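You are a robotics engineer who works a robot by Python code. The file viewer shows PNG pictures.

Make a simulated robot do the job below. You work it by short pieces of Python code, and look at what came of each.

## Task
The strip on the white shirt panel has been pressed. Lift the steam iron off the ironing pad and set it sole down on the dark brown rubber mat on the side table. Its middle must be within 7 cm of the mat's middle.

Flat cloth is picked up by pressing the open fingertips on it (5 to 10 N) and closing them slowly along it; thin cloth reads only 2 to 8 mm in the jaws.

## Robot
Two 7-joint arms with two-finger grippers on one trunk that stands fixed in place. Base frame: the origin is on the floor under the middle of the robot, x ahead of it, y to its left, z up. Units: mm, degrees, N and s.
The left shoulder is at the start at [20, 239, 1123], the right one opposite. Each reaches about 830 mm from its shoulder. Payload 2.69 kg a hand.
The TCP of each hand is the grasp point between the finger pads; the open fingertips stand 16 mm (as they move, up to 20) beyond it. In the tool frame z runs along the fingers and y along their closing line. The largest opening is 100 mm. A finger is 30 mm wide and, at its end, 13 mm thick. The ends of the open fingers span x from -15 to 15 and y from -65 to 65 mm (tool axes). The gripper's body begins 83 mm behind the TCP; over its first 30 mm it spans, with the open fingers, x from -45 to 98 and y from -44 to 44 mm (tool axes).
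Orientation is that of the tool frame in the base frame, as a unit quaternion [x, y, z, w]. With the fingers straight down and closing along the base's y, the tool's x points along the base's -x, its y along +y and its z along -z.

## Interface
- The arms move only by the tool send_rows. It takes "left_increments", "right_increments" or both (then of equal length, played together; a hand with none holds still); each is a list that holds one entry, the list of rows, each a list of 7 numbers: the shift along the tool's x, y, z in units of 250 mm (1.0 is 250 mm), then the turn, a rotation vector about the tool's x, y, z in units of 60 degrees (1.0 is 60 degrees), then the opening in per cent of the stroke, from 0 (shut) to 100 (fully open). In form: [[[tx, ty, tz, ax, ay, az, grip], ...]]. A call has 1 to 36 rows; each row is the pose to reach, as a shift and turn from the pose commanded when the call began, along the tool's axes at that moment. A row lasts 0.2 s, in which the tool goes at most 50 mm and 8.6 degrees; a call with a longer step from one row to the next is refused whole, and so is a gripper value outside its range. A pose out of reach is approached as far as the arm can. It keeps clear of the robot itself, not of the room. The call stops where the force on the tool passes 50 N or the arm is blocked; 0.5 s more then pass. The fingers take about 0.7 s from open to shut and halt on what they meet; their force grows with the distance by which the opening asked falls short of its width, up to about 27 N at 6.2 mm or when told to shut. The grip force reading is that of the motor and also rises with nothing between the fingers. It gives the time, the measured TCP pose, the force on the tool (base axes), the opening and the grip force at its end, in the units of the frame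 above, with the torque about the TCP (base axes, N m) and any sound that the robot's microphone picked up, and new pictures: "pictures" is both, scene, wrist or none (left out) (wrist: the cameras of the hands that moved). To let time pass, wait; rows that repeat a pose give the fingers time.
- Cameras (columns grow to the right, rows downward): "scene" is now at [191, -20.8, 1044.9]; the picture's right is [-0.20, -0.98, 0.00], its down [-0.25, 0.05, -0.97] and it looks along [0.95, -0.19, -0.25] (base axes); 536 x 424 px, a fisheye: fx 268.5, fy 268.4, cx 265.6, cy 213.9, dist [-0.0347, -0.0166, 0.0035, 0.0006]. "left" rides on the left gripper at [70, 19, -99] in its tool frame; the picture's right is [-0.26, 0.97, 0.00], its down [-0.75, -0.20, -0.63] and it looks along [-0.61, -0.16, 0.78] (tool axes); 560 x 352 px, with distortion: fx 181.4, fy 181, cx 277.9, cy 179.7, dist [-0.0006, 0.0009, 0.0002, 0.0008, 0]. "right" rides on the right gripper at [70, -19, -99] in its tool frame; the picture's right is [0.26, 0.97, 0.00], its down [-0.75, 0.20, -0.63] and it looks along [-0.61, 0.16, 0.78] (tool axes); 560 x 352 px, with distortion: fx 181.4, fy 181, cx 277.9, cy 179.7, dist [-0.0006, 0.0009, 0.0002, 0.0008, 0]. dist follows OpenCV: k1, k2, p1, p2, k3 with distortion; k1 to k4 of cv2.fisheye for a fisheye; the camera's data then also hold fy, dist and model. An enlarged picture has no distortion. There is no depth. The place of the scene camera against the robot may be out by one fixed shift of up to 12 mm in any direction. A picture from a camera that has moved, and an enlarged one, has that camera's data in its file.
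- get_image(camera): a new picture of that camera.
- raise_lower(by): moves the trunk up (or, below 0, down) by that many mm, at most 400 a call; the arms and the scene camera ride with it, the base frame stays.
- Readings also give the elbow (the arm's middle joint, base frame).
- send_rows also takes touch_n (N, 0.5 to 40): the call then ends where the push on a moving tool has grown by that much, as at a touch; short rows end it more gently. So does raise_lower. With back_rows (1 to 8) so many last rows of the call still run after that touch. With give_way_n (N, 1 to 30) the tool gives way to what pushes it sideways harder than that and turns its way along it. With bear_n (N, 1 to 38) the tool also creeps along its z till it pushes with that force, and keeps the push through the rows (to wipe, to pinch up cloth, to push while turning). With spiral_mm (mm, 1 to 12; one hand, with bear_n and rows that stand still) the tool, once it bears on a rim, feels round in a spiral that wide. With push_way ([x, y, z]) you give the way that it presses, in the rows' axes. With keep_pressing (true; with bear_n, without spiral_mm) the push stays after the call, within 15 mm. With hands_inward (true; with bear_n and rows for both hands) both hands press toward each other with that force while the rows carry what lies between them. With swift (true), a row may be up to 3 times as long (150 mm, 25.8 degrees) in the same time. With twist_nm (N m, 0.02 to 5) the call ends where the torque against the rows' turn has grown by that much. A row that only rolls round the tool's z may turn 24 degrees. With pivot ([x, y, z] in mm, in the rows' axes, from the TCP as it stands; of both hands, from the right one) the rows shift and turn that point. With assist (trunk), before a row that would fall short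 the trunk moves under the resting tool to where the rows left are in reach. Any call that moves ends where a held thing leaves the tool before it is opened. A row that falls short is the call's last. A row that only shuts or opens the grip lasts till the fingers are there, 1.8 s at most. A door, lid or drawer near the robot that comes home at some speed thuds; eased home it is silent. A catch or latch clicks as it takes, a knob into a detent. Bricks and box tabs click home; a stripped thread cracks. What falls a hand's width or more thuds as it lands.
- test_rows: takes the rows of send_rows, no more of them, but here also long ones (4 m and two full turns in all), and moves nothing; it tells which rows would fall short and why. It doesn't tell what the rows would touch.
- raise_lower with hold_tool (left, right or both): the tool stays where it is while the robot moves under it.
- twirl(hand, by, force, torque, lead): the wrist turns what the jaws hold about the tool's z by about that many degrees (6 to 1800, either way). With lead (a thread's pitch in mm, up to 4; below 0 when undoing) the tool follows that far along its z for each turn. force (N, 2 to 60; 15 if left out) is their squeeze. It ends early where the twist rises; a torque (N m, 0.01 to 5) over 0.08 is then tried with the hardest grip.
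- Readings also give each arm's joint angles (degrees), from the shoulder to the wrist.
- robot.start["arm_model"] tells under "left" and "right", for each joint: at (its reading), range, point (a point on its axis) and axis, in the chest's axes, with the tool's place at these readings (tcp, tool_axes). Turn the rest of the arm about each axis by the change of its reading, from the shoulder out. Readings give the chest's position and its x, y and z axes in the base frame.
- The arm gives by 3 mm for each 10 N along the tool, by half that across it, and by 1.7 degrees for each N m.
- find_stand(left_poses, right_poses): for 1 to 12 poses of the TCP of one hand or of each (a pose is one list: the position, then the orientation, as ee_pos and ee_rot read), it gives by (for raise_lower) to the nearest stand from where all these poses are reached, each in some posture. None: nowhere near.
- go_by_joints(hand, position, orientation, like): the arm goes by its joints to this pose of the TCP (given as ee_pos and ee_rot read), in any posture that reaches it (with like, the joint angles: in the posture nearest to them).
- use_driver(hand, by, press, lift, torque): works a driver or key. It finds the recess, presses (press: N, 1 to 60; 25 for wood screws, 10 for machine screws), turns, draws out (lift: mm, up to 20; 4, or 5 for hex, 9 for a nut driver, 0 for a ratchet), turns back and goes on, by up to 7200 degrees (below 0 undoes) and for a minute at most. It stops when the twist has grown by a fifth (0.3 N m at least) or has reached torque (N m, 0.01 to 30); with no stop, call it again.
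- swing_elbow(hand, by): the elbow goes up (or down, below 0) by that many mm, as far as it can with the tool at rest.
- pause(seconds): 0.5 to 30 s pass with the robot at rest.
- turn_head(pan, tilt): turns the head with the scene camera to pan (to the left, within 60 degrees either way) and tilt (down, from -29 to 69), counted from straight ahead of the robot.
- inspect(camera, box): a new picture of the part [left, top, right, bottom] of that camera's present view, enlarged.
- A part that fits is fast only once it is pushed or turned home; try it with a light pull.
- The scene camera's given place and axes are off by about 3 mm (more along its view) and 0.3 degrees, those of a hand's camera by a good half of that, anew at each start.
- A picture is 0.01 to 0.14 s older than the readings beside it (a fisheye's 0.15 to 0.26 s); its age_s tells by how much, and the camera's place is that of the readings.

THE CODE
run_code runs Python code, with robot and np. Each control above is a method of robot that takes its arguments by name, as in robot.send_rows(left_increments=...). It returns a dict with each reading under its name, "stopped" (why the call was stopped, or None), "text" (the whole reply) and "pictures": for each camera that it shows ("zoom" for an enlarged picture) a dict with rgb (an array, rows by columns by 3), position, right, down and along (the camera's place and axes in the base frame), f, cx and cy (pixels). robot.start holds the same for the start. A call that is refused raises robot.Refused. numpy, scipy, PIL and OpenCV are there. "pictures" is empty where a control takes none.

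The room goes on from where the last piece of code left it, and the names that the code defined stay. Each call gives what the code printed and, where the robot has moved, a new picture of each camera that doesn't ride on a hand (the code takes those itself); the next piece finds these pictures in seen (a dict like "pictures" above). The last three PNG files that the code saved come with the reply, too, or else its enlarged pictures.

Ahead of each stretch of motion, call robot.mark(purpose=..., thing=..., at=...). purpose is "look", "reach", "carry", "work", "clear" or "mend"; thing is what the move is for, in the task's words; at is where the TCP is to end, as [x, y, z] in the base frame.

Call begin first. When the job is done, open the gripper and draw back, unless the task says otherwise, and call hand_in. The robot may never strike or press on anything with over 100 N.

Request:
begin()

```text
The code runs in /workdir/runs/start0.
time_s: 0.0
left_ee_pos: [423.5, 82.0, 1058.4]
left_ee_rot: [0.0, 1.0, 0.001, -0.001]
left_ft_force: [-0.8, 0.2, 0.1]
left_ft_torque: [-0.02, 0.02, -0.04]
left_gripper_width: 100.1
left_grip_force: 0.0
left_joint angles: [157.6, -3.5, 25.1, 101.7, -8.2, -56.0, 29.1]
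left_elbow: [166.7, 207.2, 1411.6]
right_ee_pos: [441.0, -356.7, 1109.1]
right_ee_rot: [-0.001, 1.0, 0.001, -0.001]
right_ft_force: [0.0, 0.3, -0.3]
right_ft_torque: [-0.02, -0.02, 0.03]
right_gripper_width: 99.9
right_grip_force: 0.0
right_joint angles: [163.6, 13.0, -8.1, 95.9, -10.7, -65.2, -7.2]
right_elbow: [138.6, -312.3, 1413.6]
trunk travel left (down, up): [-350.0, 340.0]
chest position: [19.5, -0.9, 1122.8]
chest axes: [[0.9999, -0.0002, -0.0172], [0.0002, 1.0, 0.0], [0.0172, 0.0, 0.9999]]
head pan, tilt: [-11.4, 13.8]
at 0 s; pictures: scene
```

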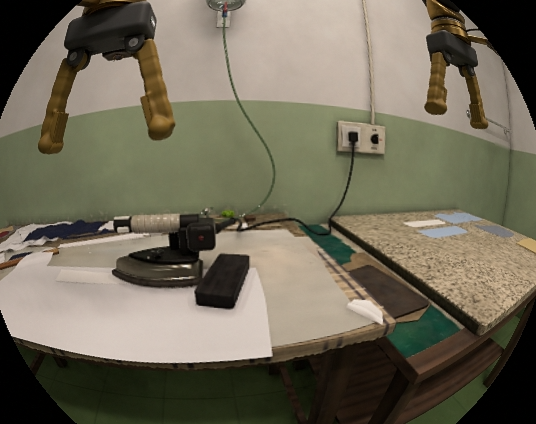

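```python
from PIL import Image
import json
print(robot.start.keys())
print(robot.start['arm_model'])
s=robot.get_image(camera='scene')
print(s['text'])
p=s['pictures']['scene']
print({k:v for k,v in p.items() if k!='rgb'})
S0=p
Image.fromarray(p['rgb']).resize((1608,1272),Image.LANCZOS).save('scene.png')
L=robot.get_image(camera='left')['pictures']['left']
R=robot.get_image(camera='right')['pictures']['right']
L0,R0=L,R
for n,q in (('l',L),('r',R)):
    print({k:v for k,v in q.items() if k!='rgb'})
    Image.fromarray(q['rgb']).resize((1680,1056),Image.LANCZOS).save(n+'.png')
```

```text
dict_keys(['stopped', 'text', 'time_s', 'left_ee_pos', 'left_ee_rot', 'left_ft_force', 'left_ft_torque', 'left_gripper_width', 'left_grip_force', 'left_joint angles', 'left_elbow', 'right_ee_pos', 'right_ee_rot', 'right_ft_force', 'right_ft_torque', 'right_gripper_width', 'right_grip_force', 'right_joint angles', 'right_elbow', 'trunk travel left (down, up)', 'chest position', 'chest axes', 'head pan, tilt', 'pictures', 'arm_model'])
{'left': {'at': [157.61, -3.53, 25.1, 101.69, -8.21, -55.97, 29.1], 'range': [[-66.0, 170.0], [-23.0, 147.0], [-147.0, 147.0], [2.0, 144.0], [-164.0, 164.0], [-115.0, 115.0], [-172.0, 172.0]], 'point': [[0.6, 169.8, 0.4], [0.6, 238.9, 0.4], [35.8, 232.9, 90.3], [142.7, 206.5, 289.5], [229.0, 163.9, 263.3], [379.2, 82.5, 154.9], [381.1, 82.6, 99.9]], 'axis': [[0.0, -1.0, 0.0], [-0.9311, 0.0, 0.3649], [-0.3642, 0.0615, -0.9293], [0.4153, 0.9038, -0.1029], [-0.7425, 0.4022, 0.5357], [-0.4861, -0.8737, -0.0179], [-0.0336, -0.0018, 0.9994]], 'slides': [False, False, False, False, False, False, False], 'tcp': [386.1, 82.8, -50.0], 'tool_axes': [[-0.9994, 0.0001, -0.0336], [0.0001, 1.0, 0.0018], [0.0336, 0.0018, -0.9994]]}, 'right': {'at': [163.56, 13.0, -8.1, 95.9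, -10.72, -65.19, -7.24], 'range': [[-66.0, 170.0], [-23.0, 147.0], [-147.0, 147.0], [2.0, 144.0], [-164.0, 164.0], [-115.0, 115.0], [-172.0, 172.0]], 'point': [[0.6, -169.7, 0.4], [0.6, -238.8, 0.4], [25.7, -260.5, 91.3], [112.3, -315.3, 294.5], [209.9, -333.2, 284.2], [394.9, -356.2, 205.4], [396.7, -356.1, 150.4]], 'axis': [[0.0, -1.0, 0.0], [0.9638, 0.0, -0.2665], [0.2597, -0.2249, 0.9391], [0.1952, 0.9646, 0.1771], [0.9141, -0.1135, -0.3894], [-0.1257, -0.9921, -0.0058], [0.0335, 0.0016, -0.9994]], 'slides': [False, False, False, False, False, False, False], 'tcp': [401.7, -355.8, 0.5], 'tool_axes': [[-0.9994, -0.0002, -0.0335], [-0.0002, 1.0, 0.0016], [0.0335, 0.0016, -0.9994]]}}
taken
{'position': array([ 191. ,  -20.8, 1044.9]), 'right': array([-0.1977, -0.9803,  0.0034]), 'down': array([-0.25  ,  0.0471, -0.9671]), 'along': array([ 0.9478, -0.1921, -0.2544]), 'f': 268.5, 'cx': 265.6, 'cy': 213.9, 'fy': 268.4, 'dist': array([-0.0347, -0.0166,  0.0035,  0.0006]), 'model': 'fisheye', 'age_s': 0.199}
{'position': array([ 352.1,  100.7, 1158.2]), 'right': array([0.2579, 0.9662, 0.0034]), 'down': array([ 0.7506, -0.2026,  0.6289]), 'along': array([ 0.6084, -0.1596, -0.7774]), 'f': 181.4, 'cx': 277.9, 'cy': 179.7, 'fy': 181.0, 'dist': array([-0.0006,  0.0009,  0.0002,  0.0008,  0.    ]), 'model': 'radial', 'age_s': 0.035}
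{'position': array([ 371.7, -375.7, 1207.5]), 'right': array([-0.2581,  0.9662,  0.0018]), 'down': array([0.7502, 0.1993, 0.6304]), 'along': array([ 0.6088,  0.164 , -0.7762]), 'f': 181.4, 'cx': 277.9, 'cy': 179.7, 'fy': 181.0, 'dist': array([-0.0006,  0.0009,  0.0002,  0.0008,  0.    ]), 'model': 'radial', 'age_s': 0.041}
at 0 s; pictures: scene.png, l.png, r.png
```

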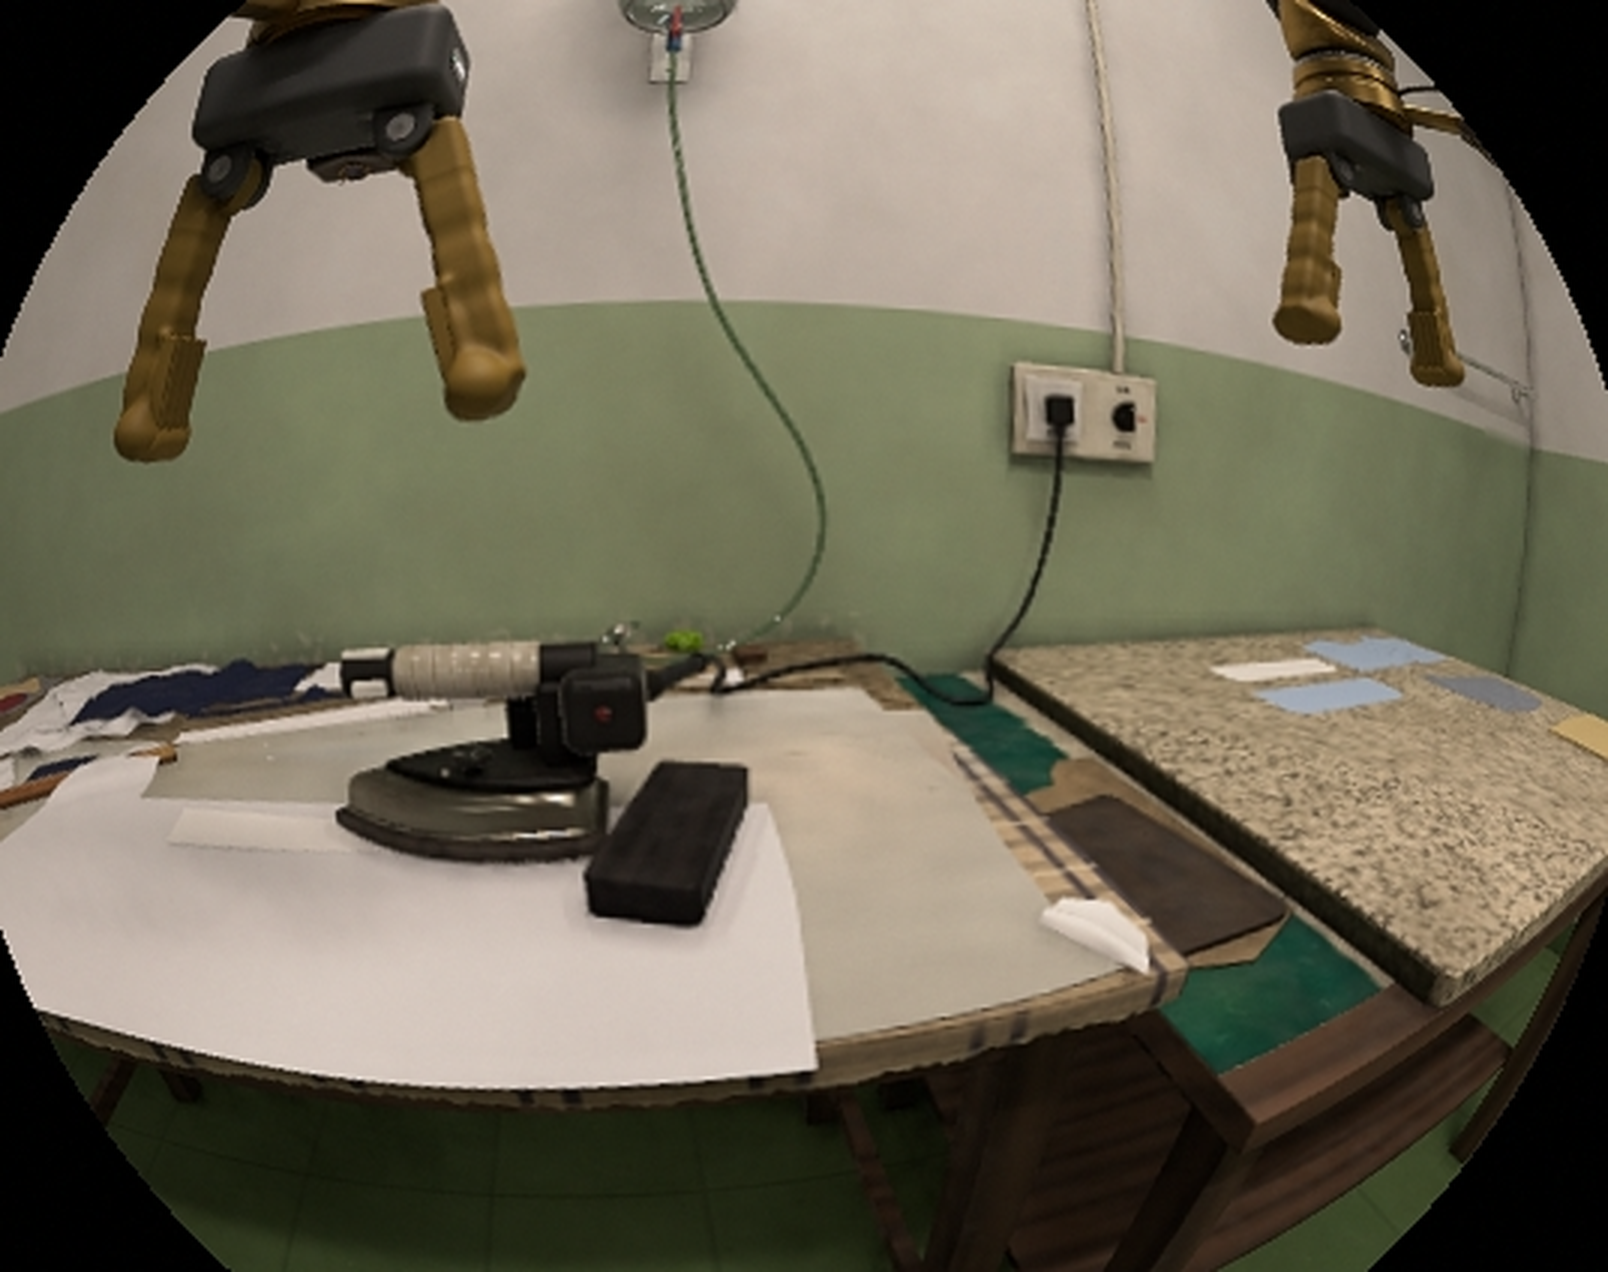

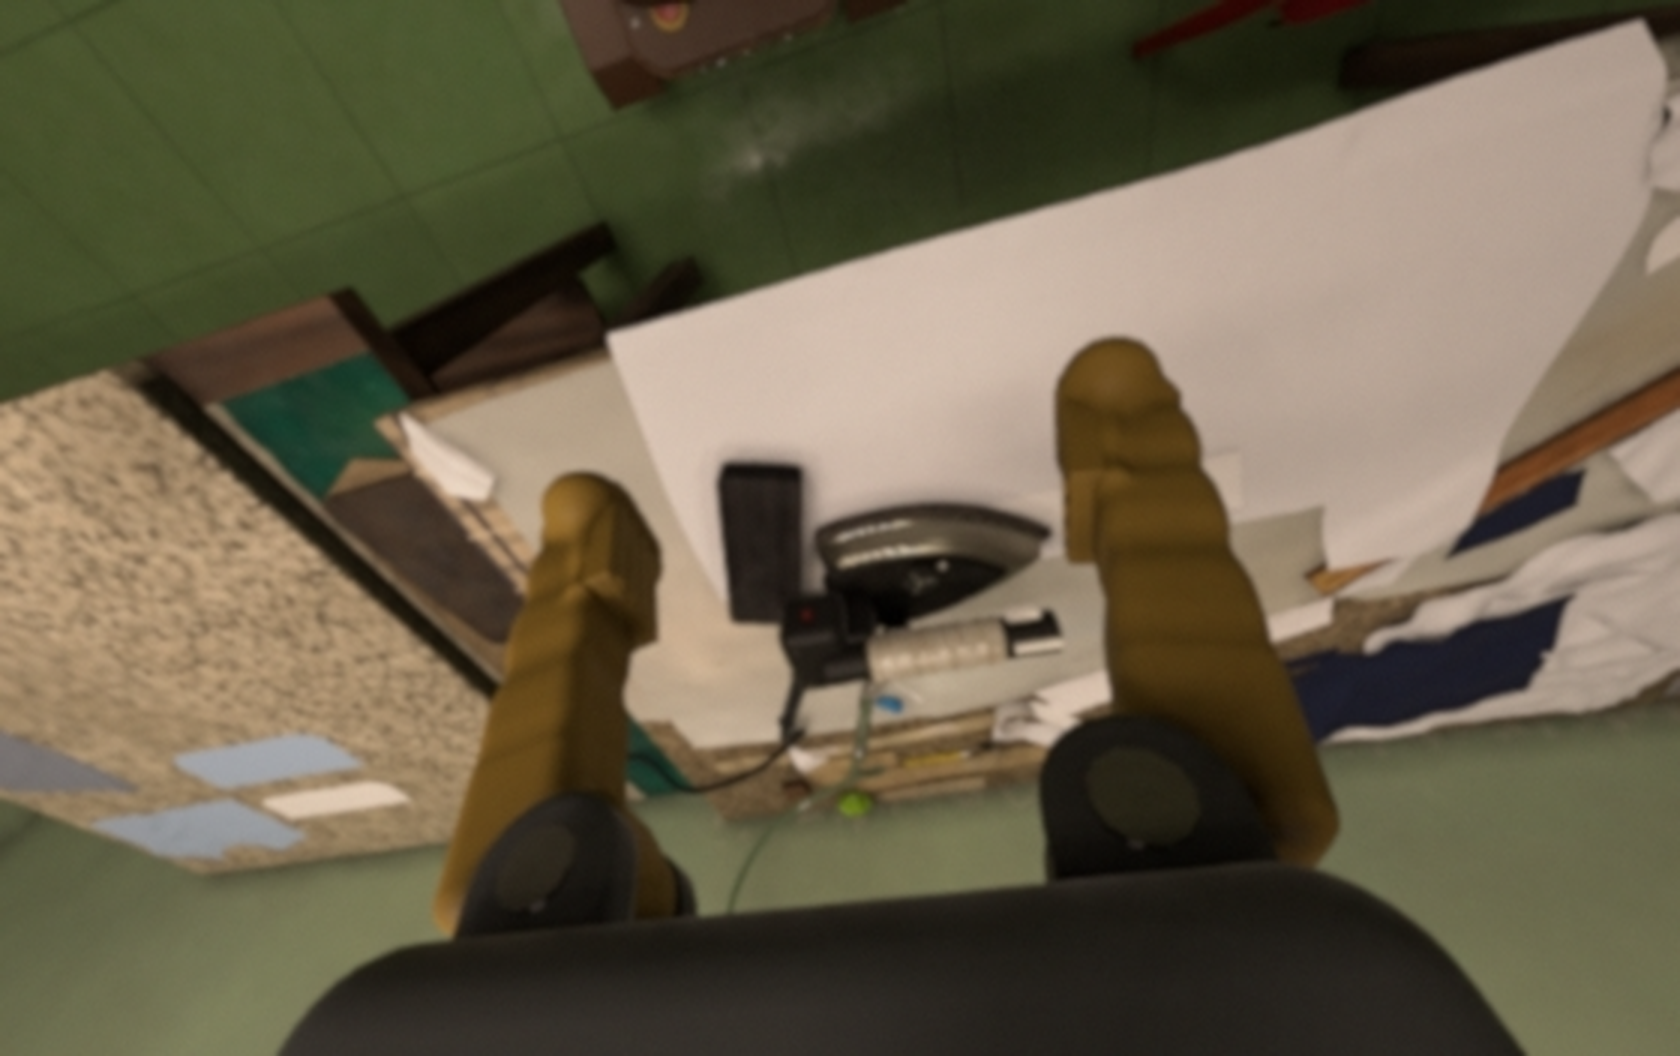

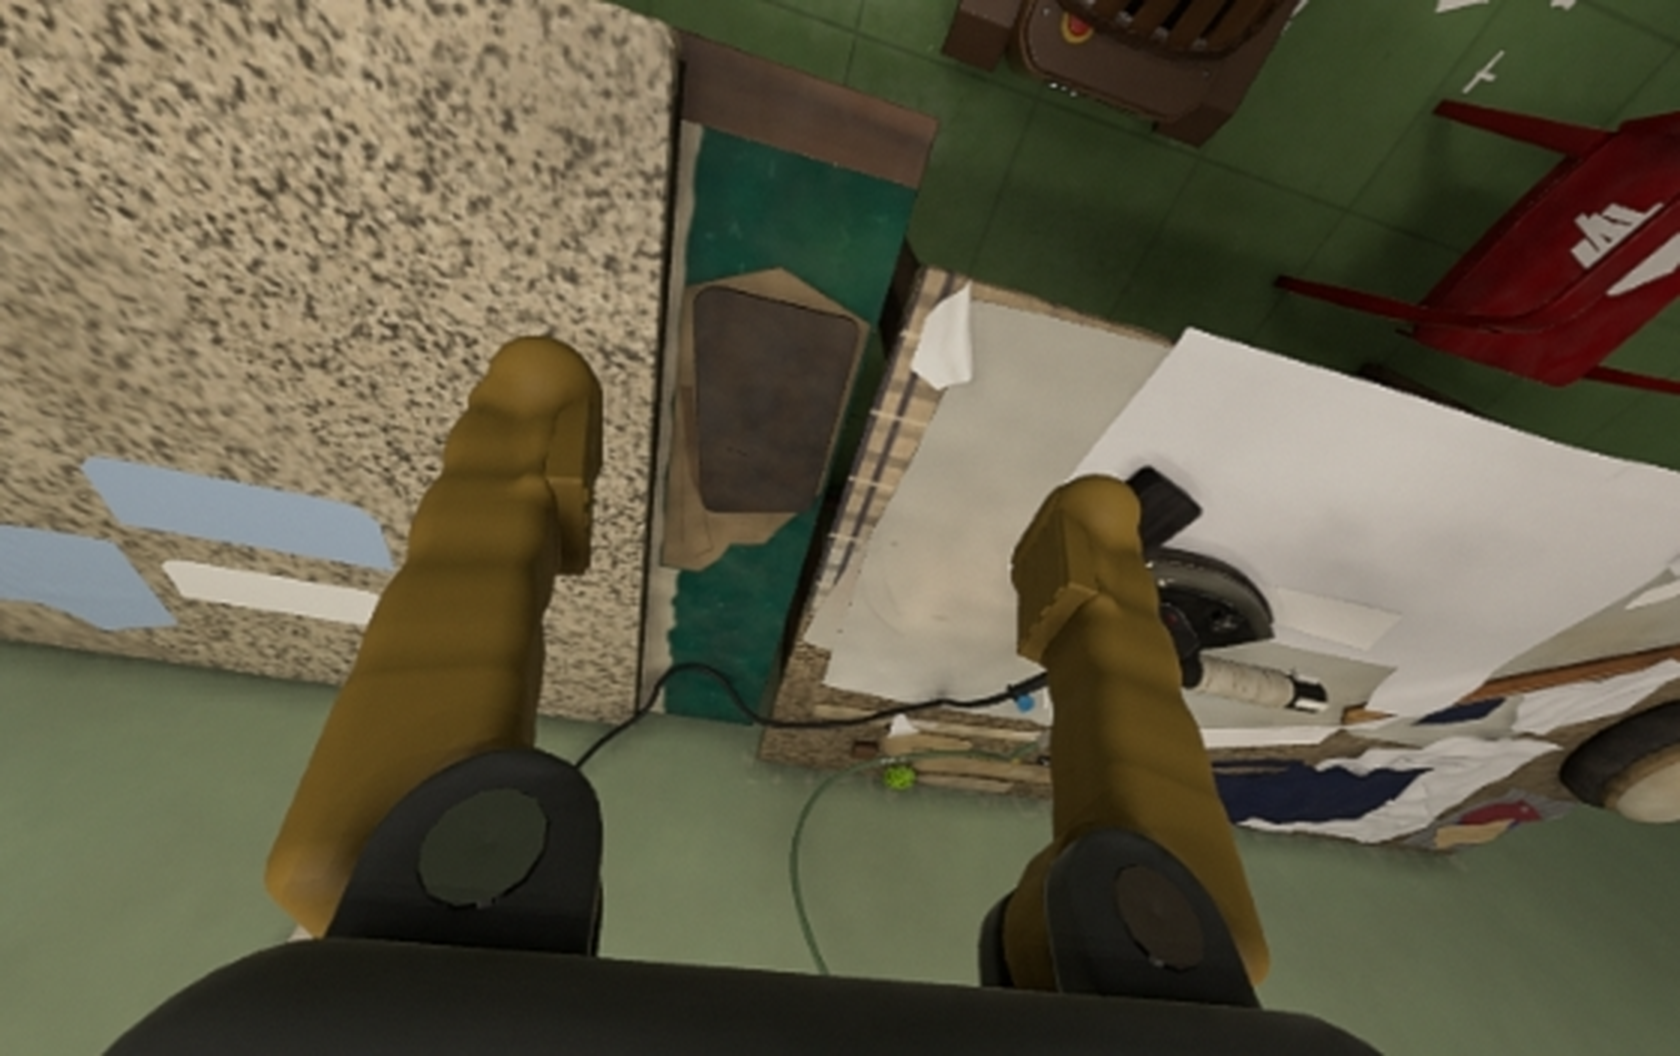

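```python
def zoom(cam,box,name):
    r=robot.inspect(camera=cam,box=box)
    z=r['pictures']['zoom']
    print(name,z['rgb'].shape,{k:v for k,v in z.items() if k!='rgb'})
    Image.fromarray(z['rgb']).save(name+'.png')
    return z
ZS=zoom('scene',[100,190,260,315],'zs')
ZL=zoom('left',[230,140,370,250],'zl')
ZR=zoom('right',[335,145,475,255],'zr')
```

```text
zs (536, 536, 3) {'position': array([ 191. ,  -20.8, 1044.9]), 'right': array([-0.1977, -0.9803,  0.0034]), 'down': array([-0.25  ,  0.0471, -0.9671]), 'along': array([ 0.9478, -0.1921, -0.2544]), 'f': 706.9, 'cx': 550.6, 'cy': 136.8, 'age_s': 0.199}
zl (350, 560, 3) {'position': array([ 352.1,  100.7, 1158.2]), 'right': array([0.2579, 0.9662, 0.0034]), 'down': array([ 0.7506, -0.2026,  0.6289]), 'along': array([ 0.6084, -0.1596, -0.7774]), 'f': 575.4, 'cx': 210.0, 'cy': 126.2, 'age_s': 0.035}
zr (350, 560, 3) {'position': array([ 371.7, -375.7, 1207.5]), 'right': array([-0.2581,  0.9662,  0.0018]), 'down': array([0.7502, 0.1993, 0.6304]), 'along': array([ 0.6088,  0.164 , -0.7762]), 'f': 575.8, 'cx': -122.6, 'cy': 110.4, 'age_s': 0.041}
at 0 s; pictures: zs.png, zl.png, zr.png
```

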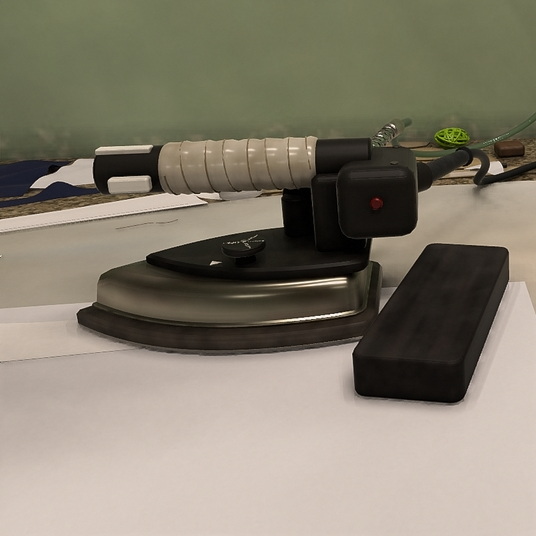

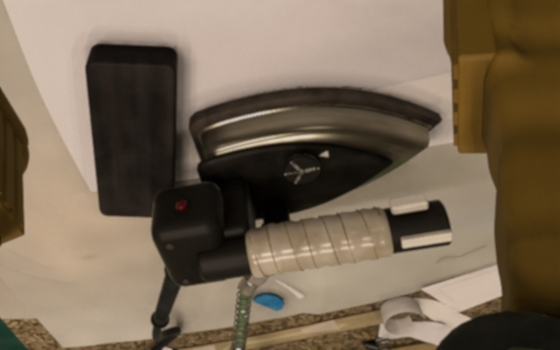

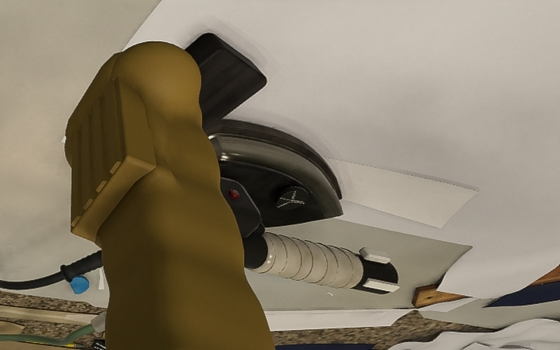

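```python
import cv2
def ray(c,u,v):
    x=(u-c['cx'])/c['f']; y=(v-c['cy'])/c.get('fy',c['f'])
    if c.get('model')=='fisheye':
        x,y=cv2.fisheye.undistortPoints(np.array([[[x,y]]],float),np.eye(3),np.array(c['dist'],float))[0,0]
    elif c.get('model')=='radial':
        x,y=cv2.undistortPoints(np.array([[[x,y]]],float),np.eye(3),np.array(c['dist'],float))[0,0]
    d=c['right']*x+c['down']*y+c['along']
    return np.array(c['position'],float),d/np.linalg.norm(d)
def tri(*obs):
    A=np.zeros((3,3));b=np.zeros(3);rs=[]
    for c,u,v in obs:
        o,d=ray(c,u,v);M=np.eye(3)-np.outer(d,d);A+=M;b+=M@o;rs.append((o,M))
    P=np.linalg.solve(A,b)
    return P.round(1),[round(float(np.linalg.norm(M@(P-o))),1) for o,M in rs]
def onz(c,u,v,z):
    o,d=ray(c,u,v);return (o+d*(z-o[2])/d[2]).round(1)
def proj(c,P):
    q=np.array(P,float)-c['position'];x,y,z=q@c['right'],q@c['down'],q@c['along']
    x/=z;y/=z
    if c.get('model')=='fisheye':
        x,y=cv2.fisheye.distortPoints(np.array([[[x,y]]],float),np.eye(3),np.array(c['dist'],float))[0,0]
    return np.array([c['cx']+c['f']*x,c['cy']+c.get('fy',c['f'])*y])
print('lamp',tri((ZS,376,204),(ZL,181,206),(ZR,234,194)))
print('lamp LR',tri((ZL,181,206),(ZR,234,194)))
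print('dial',tri((ZS,243,243),(ZL,301,171),(ZR,291,201)))
print('tip',tri((ZS,78,313),(ZL,441,119)))
print('top switch front',tri((ZS,96,150),(ZL,451,238),(ZR,395,289)))
print('top switch rear',tri((ZS,152,148),(ZL,402,243),(ZR,364,284)))
print('side switch front',tri((ZS,108,185),(ZL,428,205),(ZR,389,260)))
print('side switch rear',tri((ZS,150,184),(ZL,392,210),(ZR,362,254)))
print('grip front mid',tri((ZS,161,168),(ZL,389,232),(ZR,359,270)))
print('grip rear mid',tri((ZS,314,163),(ZL,250,254),(ZR,266,252)))
print('block near-left top',tri((ZS,354,357),(ZL,176,64),(ZR,267,84)))
print('strip corner',tri((S0,170/3,843/3),(ZR,479,189),(L0,1241/3,452/3)))
print('panel corner',tri((S0,817/3,1070/3),(R0,1187/3,328/3),(L0,608/3,334/3)))
ZSm=zoom('scene',[330,235,460,365],'zsm')
ZRm=zoom('right',[190,75,330,200],'zrm')
ZLm=zoom('left',[70,115,210,240],'zlm')
```

```text
lamp (array([637.3,   4. , 881.7]), [3.8, 3.7, 2.0])
lamp LR (array([638.6,   4.4, 877.8]), [1.7, 1.7])
dial (array([652.8,  90.6, 855. ]), [3.8, 4.3, 2.4])
tip (array([661.7, 200.7, 814. ]), [1.7, 1.7])
top switch front (array([677.2, 177.6, 916.3]), [4.0, 3.7, 2.5])
top switch rear (array([677.8, 145.9, 915.3]), [4.2, 5.3, 2.7])
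side switch front (array([660.6, 168.1, 898.9]), [2.4, 2.9, 1.7])
side switch rear (array([663. , 144.9, 896.1]), [3.4, 3.4, 2.1])
grip front mid (array([672. , 140.3, 905.8]), [1.5, 2.6, 1.4])
grip rear mid (array([671.6,  45.3, 904.6]), [0.9, 2.6, 1.8])
block near-left top (array([564.5,  19.1, 816.2]), [3.6, 5.1, 2.1])
strip corner (array([635.5, 344. , 797.2]), [3.1, 1.9, 3.4])
panel corner (array([434. , -79.2, 785.8]), [3.1, 1.4, 3.0])
zsm (536, 536, 3) {'position': array([ 191. ,  -20.8, 1044.9]), 'right': array([-0.1977, -0.9803,  0.0034]), 'down': array([-0.25  ,  0.0471, -0.9671]), 'along': array([ 0.9478, -0.1921, -0.2544]), 'f': 611.0, 'cx': -150.3, 'cy': -23.6, 'age_s': 0.199}
zrm (350, 560, 3) {'position': array([ 371.7, -375.7, 1207.5]), 'right': array([-0.2581,  0.9662,  0.0018]), 'down': array([0.7502, 0.1993, 0.6304]), 'along': array([ 0.6088,  0.164 , -0.7762]), 'f': 506.1, 'cx': 330.2, 'cy': 293.1, 'age_s': 0.041}
zlm (350, 560, 3) {'position': array([ 352.1,  100.7, 1158.2]), 'right': array([0.2579, 0.9662, 0.0034]), 'down': array([ 0.7506, -0.2026,  0.6289]), 'along': array([ 0.6084, -0.1596, -0.7774]), 'f': 506.1, 'cx': 665.4, 'cy': 181.1, 'age_s': 0.035}
at 0 s; pictures: zsm.png, zrm.png, zlm.png
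```

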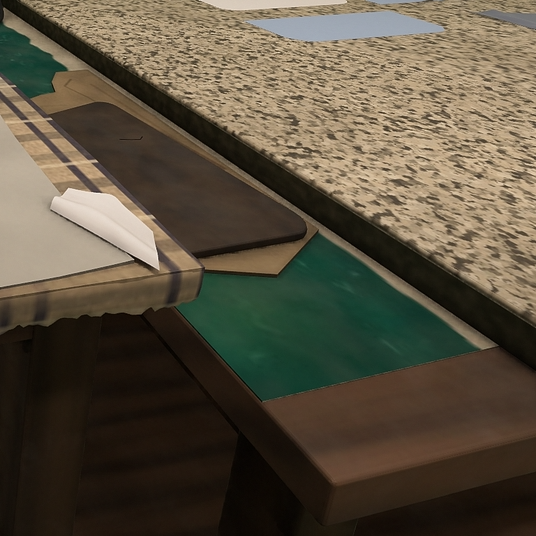

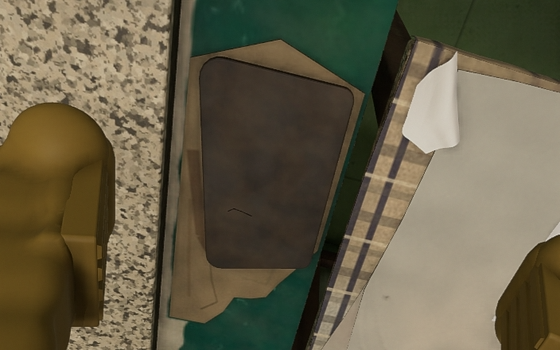

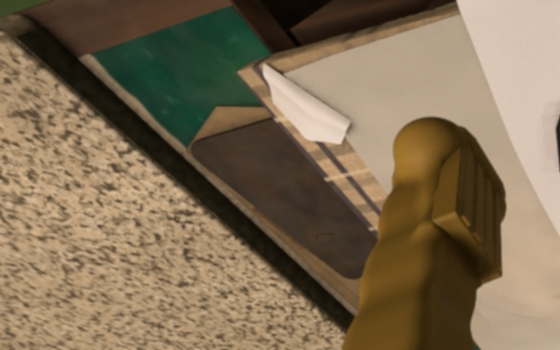

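```python
print('scratch',tri((ZSm,142,139),(ZRm,229,211),(ZLm,316,236)))
print('scratch2',tri((ZSm,120,140),(ZRm,251,215),(ZLm,333,238)))
print('card corner',tri((ZSm,277,275),(ZRm,281,40),(ZLm,216,107)))
print('card corner2',tri((ZSm,318,227),(ZRm,190,58),(ZLm,188,147)))
print('mat near right',tri((ZSm,305,232),(ZRm,205,61),(ZLm,193,150)))
print('mat far right',tri((ZSm,101,102),(ZRm,208,265),(ZLm,352,278)))
print('green corner',tri((ZSm,262,401),(R0,918/3,189/3),(L0,372/3,353/3)))
print('side table corner',tri((ZSm,333,486),(R0,937/3,120/3),(L0,335/3,291/3)))
print('ironing table corner',tri((ZSm,203,268),(ZRm,415,39),(ZLm,238,70)))
print('granite corner',tri((S0,1445/3,980/3),(R0,675/3,30/3),(L0,112/3,370/3)))
print('granite far corner',tri((S0,995/3,652/3),(R0,638/3,722/3)))
print('paper tip',tri((ZSm,159,268),(ZRm,457,51),(ZLm,264,65)))
for z in (710,720,730):
    print(z,[onz(ZRm,u,v,z) for u,v in ((200,54),(357,88),(312,269),(205,268))])
print('plug',tri((S0,1060/3,412/3),(S0,1060/3,412/3+.001)) if 0 else '')
print('cord exit',tri((ZS,468,157),(ZL,160,320),(ZR,67,272)))
print('cord bend',tri((S0,960/3,700/3),(R0,690/3,665/3)))
```

```text
scratch (array([ 659.4, -407.5,  737. ]), [3.5, 1.2, 4.3])
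scratch2 (array([ 660.7, -384.3,  739.1]), [2.3, 2.9, 1.9])
card corner (array([ 485.5, -387.8,  730.6]), [2.9, 1.2, 2.9])
card corner2 (array([ 520.5, -461.5,  729. ]), [6.2, 2.0, 7.1])
mat near right (array([ 520.1, -449.2,  731.3]), [2.3, 1.8, 2.0])
mat far right (array([ 740.6, -419.7,  733.4]), [6.2, 3.1, 5.4])
green corner (array([ 408.6, -299.6,  726.2]), [3.6, 2.4, 3.8])
side table corner (array([ 365.4, -299.6,  719.1]), [6.0, 1.7, 6.3])
ironing table corner (array([ 446.6, -286. ,  782.9]), [4.8, 2.3, 4.5])
granite corner (array([ 367.2, -475. ,  753.8]), [4.4, 2.8, 3.6])
granite far corner (array([1100.9, -465.5,  775.2]), [1.2, 1.2])
paper tip (array([ 445.2, -253.9,  790.5]), [3.9, 2.3, 3.5])
710 [array([ 520.2, -458.5,  710. ]), array([ 512.1, -310.9,  710. ]), array([ 731. , -301.8,  710. ]), array([ 763., -428.,  710.])]
720 [array([ 517.2, -456.8,  720. ]), array([ 509.3, -312.2,  720. ]), array([ 723.8, -303.3,  720. ]), array([ 755.1, -426.9,  720. ])]
730 [array([ 514.3, -455.1,  730. ]), array([ 506.4, -313.5,  730. ]), array([ 716.6, -304.8,  730. ]), array([ 747.3, -425.9,  730. ])]
plug 
cord exit (array([793.2, -66.1, 864.4]), [4.6, 4.6, 0.9])
cord bend (array([1038.8, -403.5,  725.2]), [12.0, 12.0])
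at 0 s; pictures: none, as the robot has not moved
```

```python
from PIL import ImageDraw
def ortho(c,z,xr,yr,s=2.0):
    xs=np.arange(xr[1],xr[0],-1/s); ys=np.arange(yr[1],yr[0],-1/s)
    X,Y=np.meshgrid(xs,ys,indexing='ij')
    Q=np.stack([X,Y,np.full_like(X,z)],-1)-c['position']
    x=Q@c['right'];y=Q@c['down'];w=Q@c['along'];x=x/w;y=y/w
    if c.get('model')=='fisheye':
        r=np.hypot(x,y);t=np.arctan(r);k=c['dist'];td=t*(1+k[0]*t**2+k[1]*t**4+k[2]*t**6+k[3]*t**8);x=x*td/r;y=y*td/r
    u=(c['cx']+c['f']*x).astype('f4');v=(c['cy']+c.get('fy',c['f'])*y).astype('f4')
    im=Image.fromarray(cv2.remap(c['rgb'],u,v,cv2.INTER_CUBIC));d=ImageDraw.Draw(im)
    for gx in range(int(np.ceil(xr[0]/50))*50,xr[1],50):
        d.line([(0,(xr[1]-gx)*s),(im.width,(xr[1]-gx)*s)],fill=(0,255,255),width=1);d.text((2,(xr[1]-gx)*s),str(gx),fill=(255,255,0))
    for gy in range(int(np.ceil(yr[0]/50))*50,yr[1],50):
        d.line([((yr[1]-gy)*s,0),((yr[1]-gy)*s,im.height)],fill=(0,255,255),width=1);d.text(((yr[1]-gy)*s,2),str(gy),fill=(255,255,0))
    return im
ortho(ZRm,733,(400,850),(-550,-200),2.2).save('o1.png')
ortho(R0,790,(350,1150),(-600,400),1.3).save('o2.png')
ortho(ZL,795,(500,900),(-150,300),2.2).save('o3.png')
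```

```text
at 0 s; pictures: o1.png, o2.png, o3.png
```

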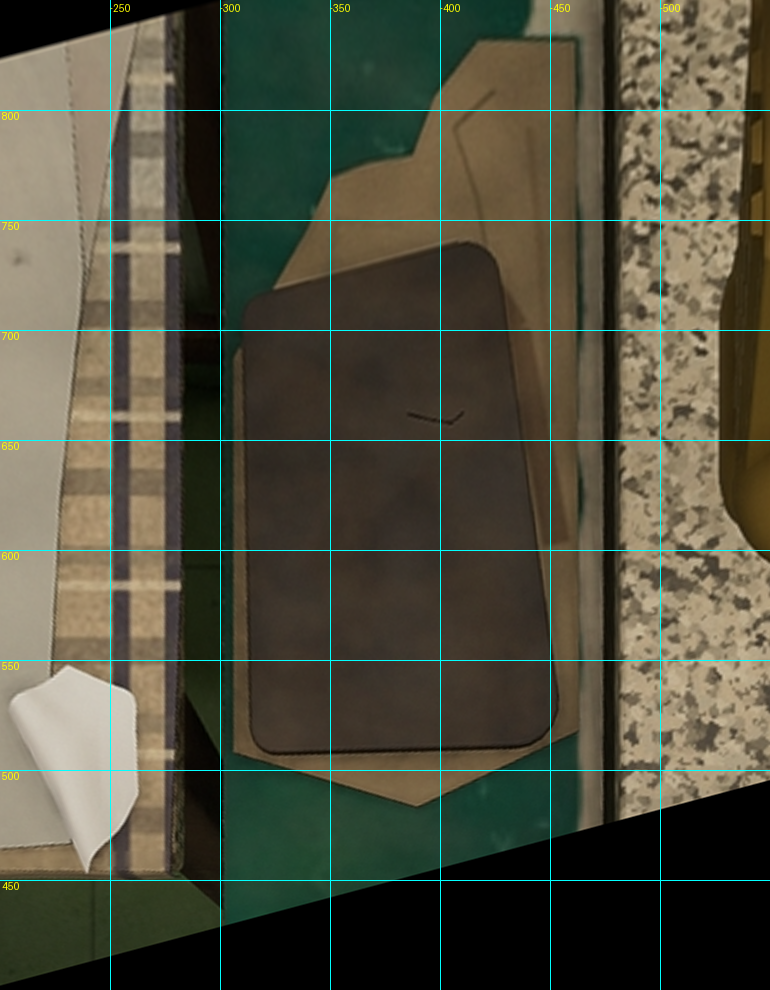

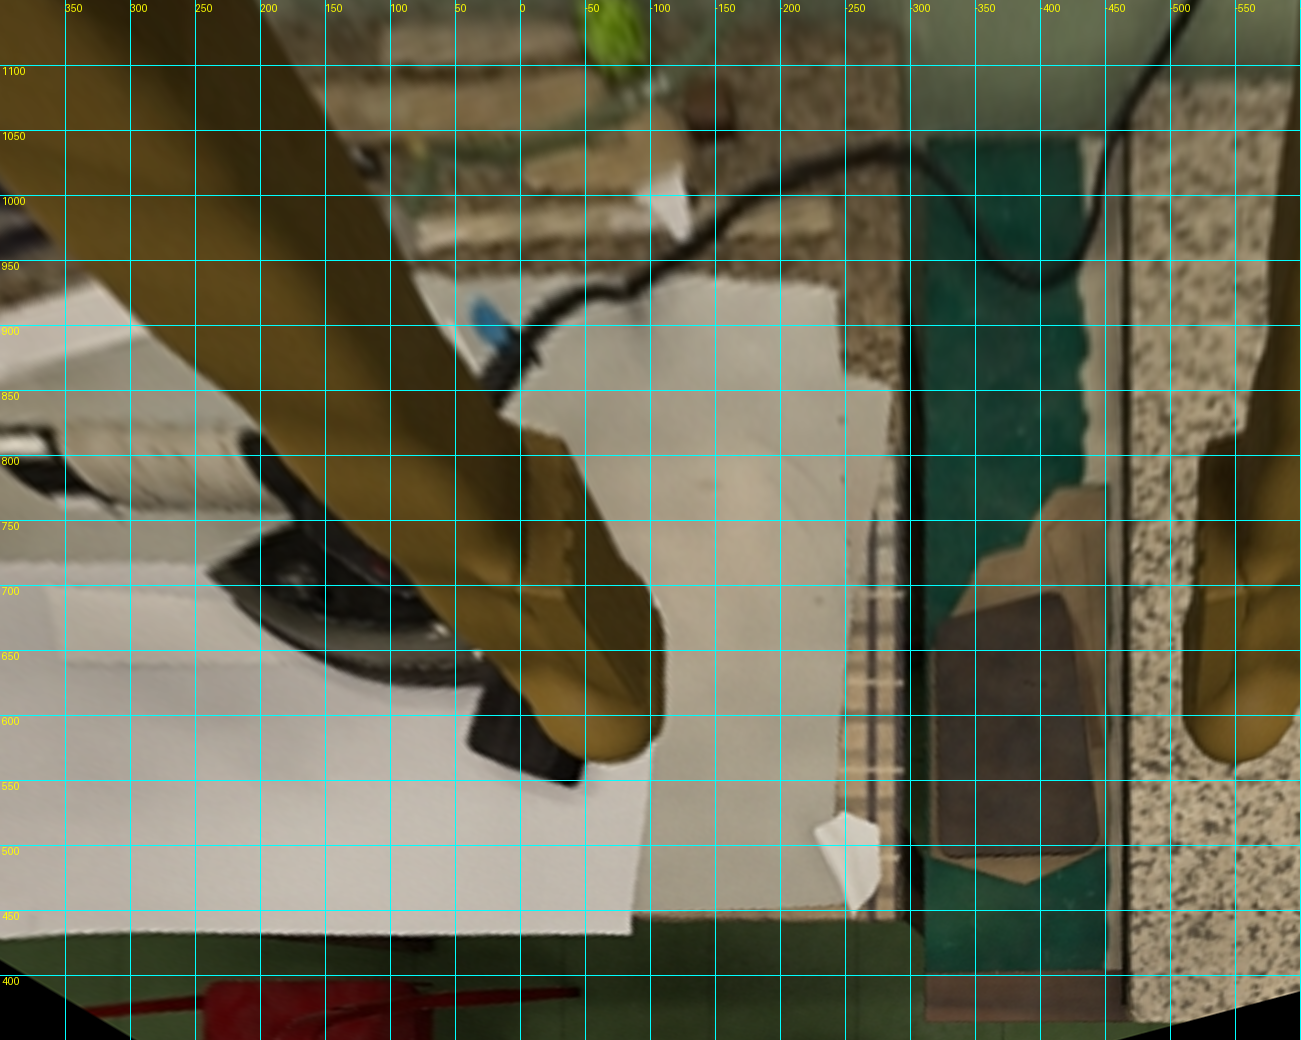

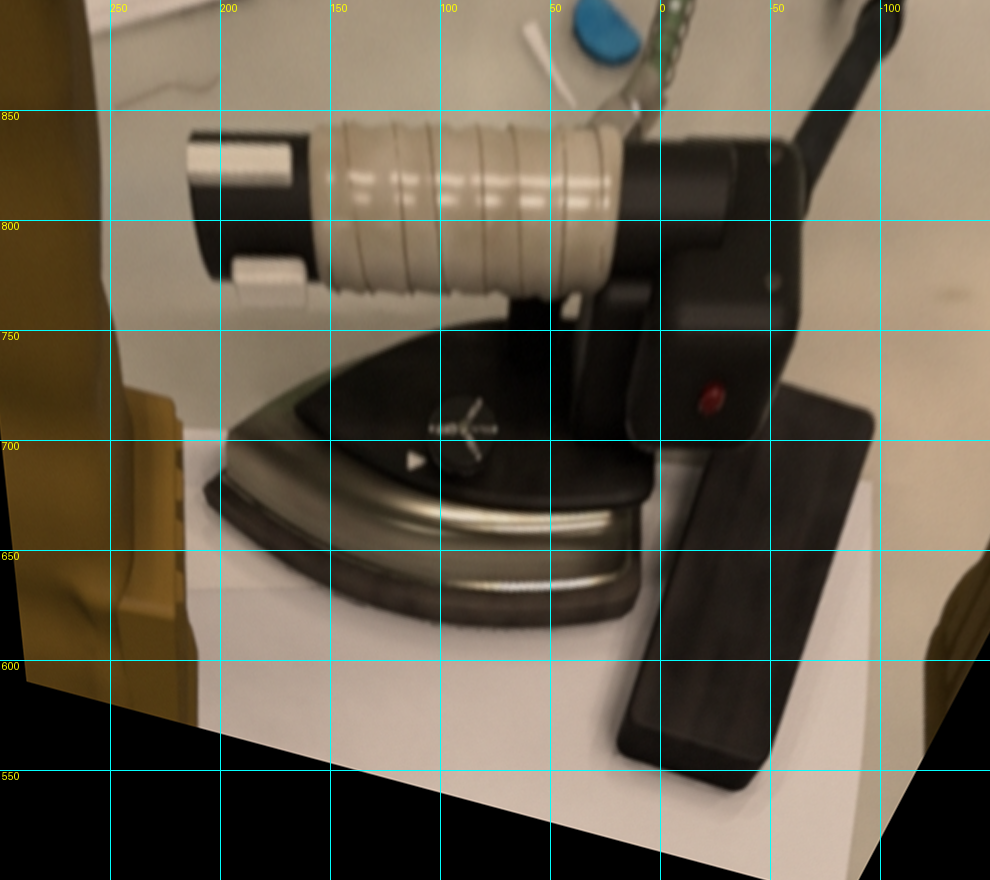

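```python
ZSc=zoom('scene',[180,170,300,260],'zsc')
ZRc=zoom('right',[170,200,370,335],'zrc')
ZLc=zoom('left',[200,205,330,310],'zlc')
for n in ('zsc','zrc','zlc'):
    im=Image.open(n+'.png');im.resize((im.width*2,im.height*2),Image.LANCZOS).save(n+'.png')
```

```text
zsc (536, 536, 3) {'position': array([ 191. ,  -20.8, 1044.9]), 'right': array([-0.1977, -0.9803,  0.0034]), 'down': array([-0.25  ,  0.0471, -0.9671]), 'along': array([ 0.9478, -0.1921, -0.2544]), 'f': 1151.1, 'cx': 385.9, 'cy': 262.5, 'age_s': 0.199}
zrc (350, 560, 3) {'position': array([ 371.7, -375.7, 1207.5]), 'right': array([-0.2581,  0.9662,  0.0018]), 'down': array([0.7502, 0.1993, 0.6304]), 'along': array([ 0.6088,  0.164 , -0.7762]), 'f': 469.2, 'cx': 300.7, 'cy': -52.8, 'age_s': 0.041}
zlc (350, 560, 3) {'position': array([ 352.1,  100.7, 1158.2]), 'right': array([0.2579, 0.9662, 0.0034]), 'down': array([ 0.7506, -0.2026,  0.6289]), 'along': array([ 0.6084, -0.1596, -0.7774]), 'f': 603.2, 'cx': 323.2, 'cy': -84.5, 'age_s': 0.035}
at 0 s; pictures: zsc.png, zrc.png, zlc.png
```

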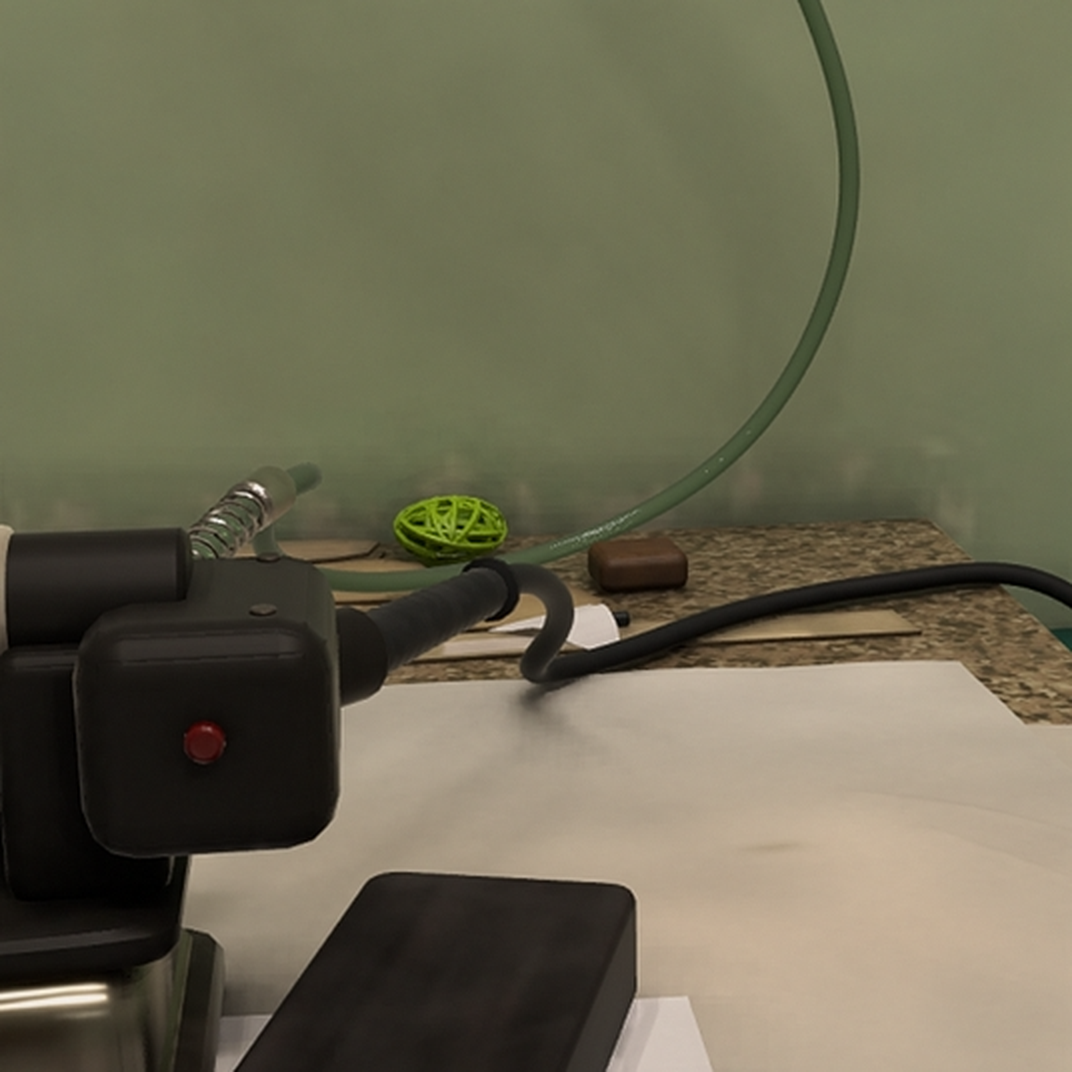

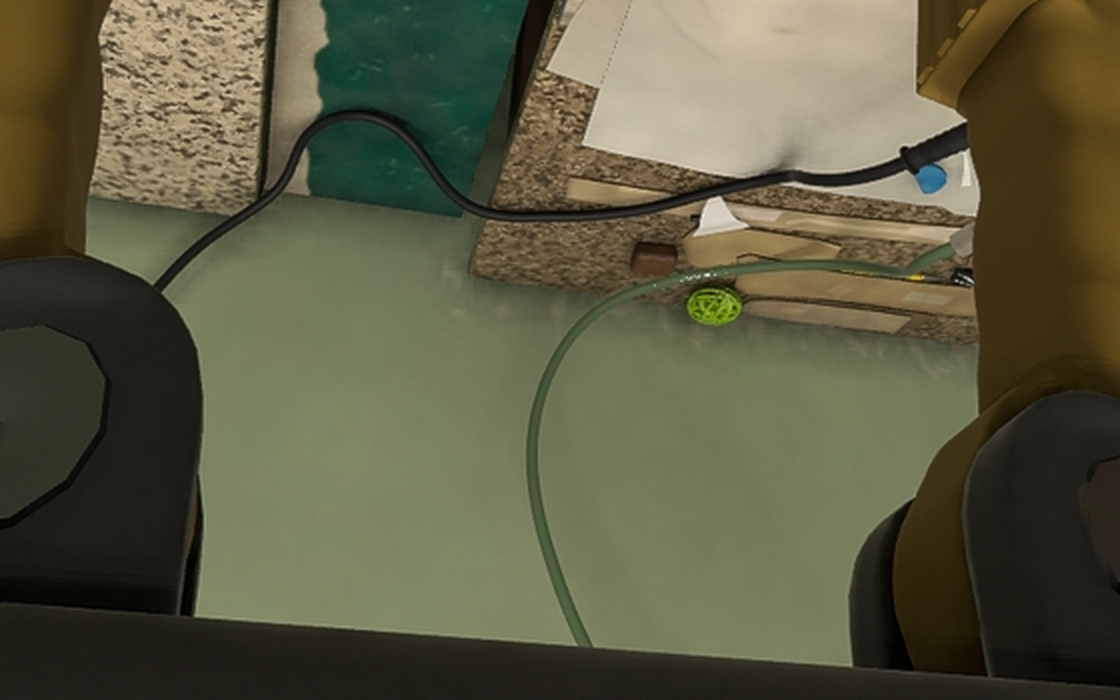

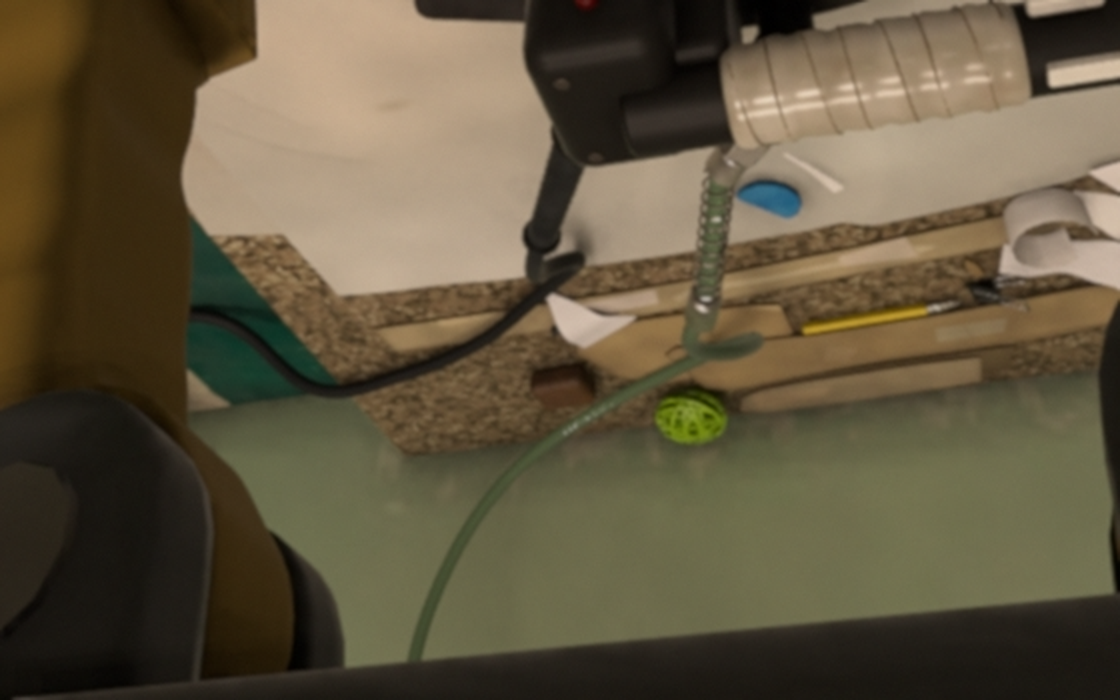

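```python
print('relief end',tri((ZSc,492/2,590/2),(ZRc,910/2,160/2),(ZLc,541/2,238/2)))
print('hose sleeve',tri((ZSc,268/2,495/2),(ZLc,702/2,318/2),(ZRc,965/2,240/2)))
print('ball',tri((ZSc,451/2,528/2),(ZRc,714/2,306/2),(ZLc,691/2,416/2)))
print('table back corner',tri((ZSc,932/2,520/2),(ZRc,470/2,275/2),(ZLc,405/2,455/2)))
print('cord touch',tri((ZSc,535/2,675/2),(ZRc,795/2,177/2),(ZLc,580/2,260/2)))
def onx(c,u,v,x):
    o,d=ray(c,u,v);return (o+d*(x-o[0])/d[0]).round(1)
print('plug',onx(S0,1060/3,425/3,1100),'bottle',onx(S0,674/3,45/3,1060))
def curve(c1,p1,c2,p2):
    p2=np.array(p2,float);t=np.linspace(0,len(p2)-1,300)
    q=np.c_[np.interp(t,range(len(p2)),p2[:,0]),np.interp(t,range(len(p2)),p2[:,1])]
    out=[]
    for u,v in p1:
        res=[tri((c1,u,v),(c2,a,b)) for a,b in q]
        k=np.argmin([r[1][0] for r in res]);out.append(res[k][0]);print(res[k])
    return np.array(out)
print('cord')
C=curve(S0,np.array([(760,680),(820,662),(880,657),(920,685),(960,700),(990,690),(995,652),(1025,610)])/3,ZRc,np.array([(795,177),(700,197),(600,214),(500,215),(455,197),(420,152),(390,123),(355,114),(315,127),(292,165),(270,197),(210,238),(160,290)])/2)
print('hose')
H=curve(S0,np.array([(720,648),(780,618),(812,570),(823,515),(808,455),(775,405)])/3,R0,np.array([(1030,750),(950,752),(880,760),(830,778),(802,815),(793,865),(803,920),(825,972)])/3)
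```

```text
relief end (array([794.5, -65.1, 864.5]), [3.9, 1.3, 4.1])
hose sleeve (array([844.7,  -5.9, 881.6]), [3.8, 2.9, 1.9])
ball (array([1114.5,  -73.1,  797.5]), [4.7, 1.7, 5.7])
table back corner (array([1145.1, -285.4,  783. ]), [4.6, 1.0, 5.1])
cord touch (array([908. , -85. , 803.8]), [2.8, 1.2, 3.5])
plug [1100.  -546.  1069.7] bottle [1060.   -51.4 1523.5]
cord
(array([ 946. , -136.7,  804.7]), [0.0, 0.0])
(array([ 978.4, -205.2,  810.4]), [0.0, 0.0])
(array([1019.2, -283.6,  800.4]), [0.2, 0.2])
(array([1033.4, -338.4,  759.5]), [0.3, 0.3])
(array([1000.3, -376.7,  748.9]), [0.1, 0.1])
(array([ 964.1, -396.7,  771.2]), [0.0, 0.0])
(array([1148.6, -489.8,  760. ]), [0.0, 0.0])
(array([ 822. , -357.6,  894.8]), [0.0, 0.0])
hose
(array([1031.3, -106.2,  816.3]), [0.1, 0.1])
(array([ 971. , -161.5,  861.1]), [0.0, 0.0])
(array([ 812.1, -158.9,  936.9]), [0.0, 0.0])
(array([ 699.6, -141. ,  992.7]), [0.1, 0.1])
(array([1075.6, -212.1, 1022.3]), [0.1, 0.1])
(array([1082.5, -185.9, 1063. ]), [18.9, 18.9])
at 0 s; pictures: none, as the robot has not moved
```

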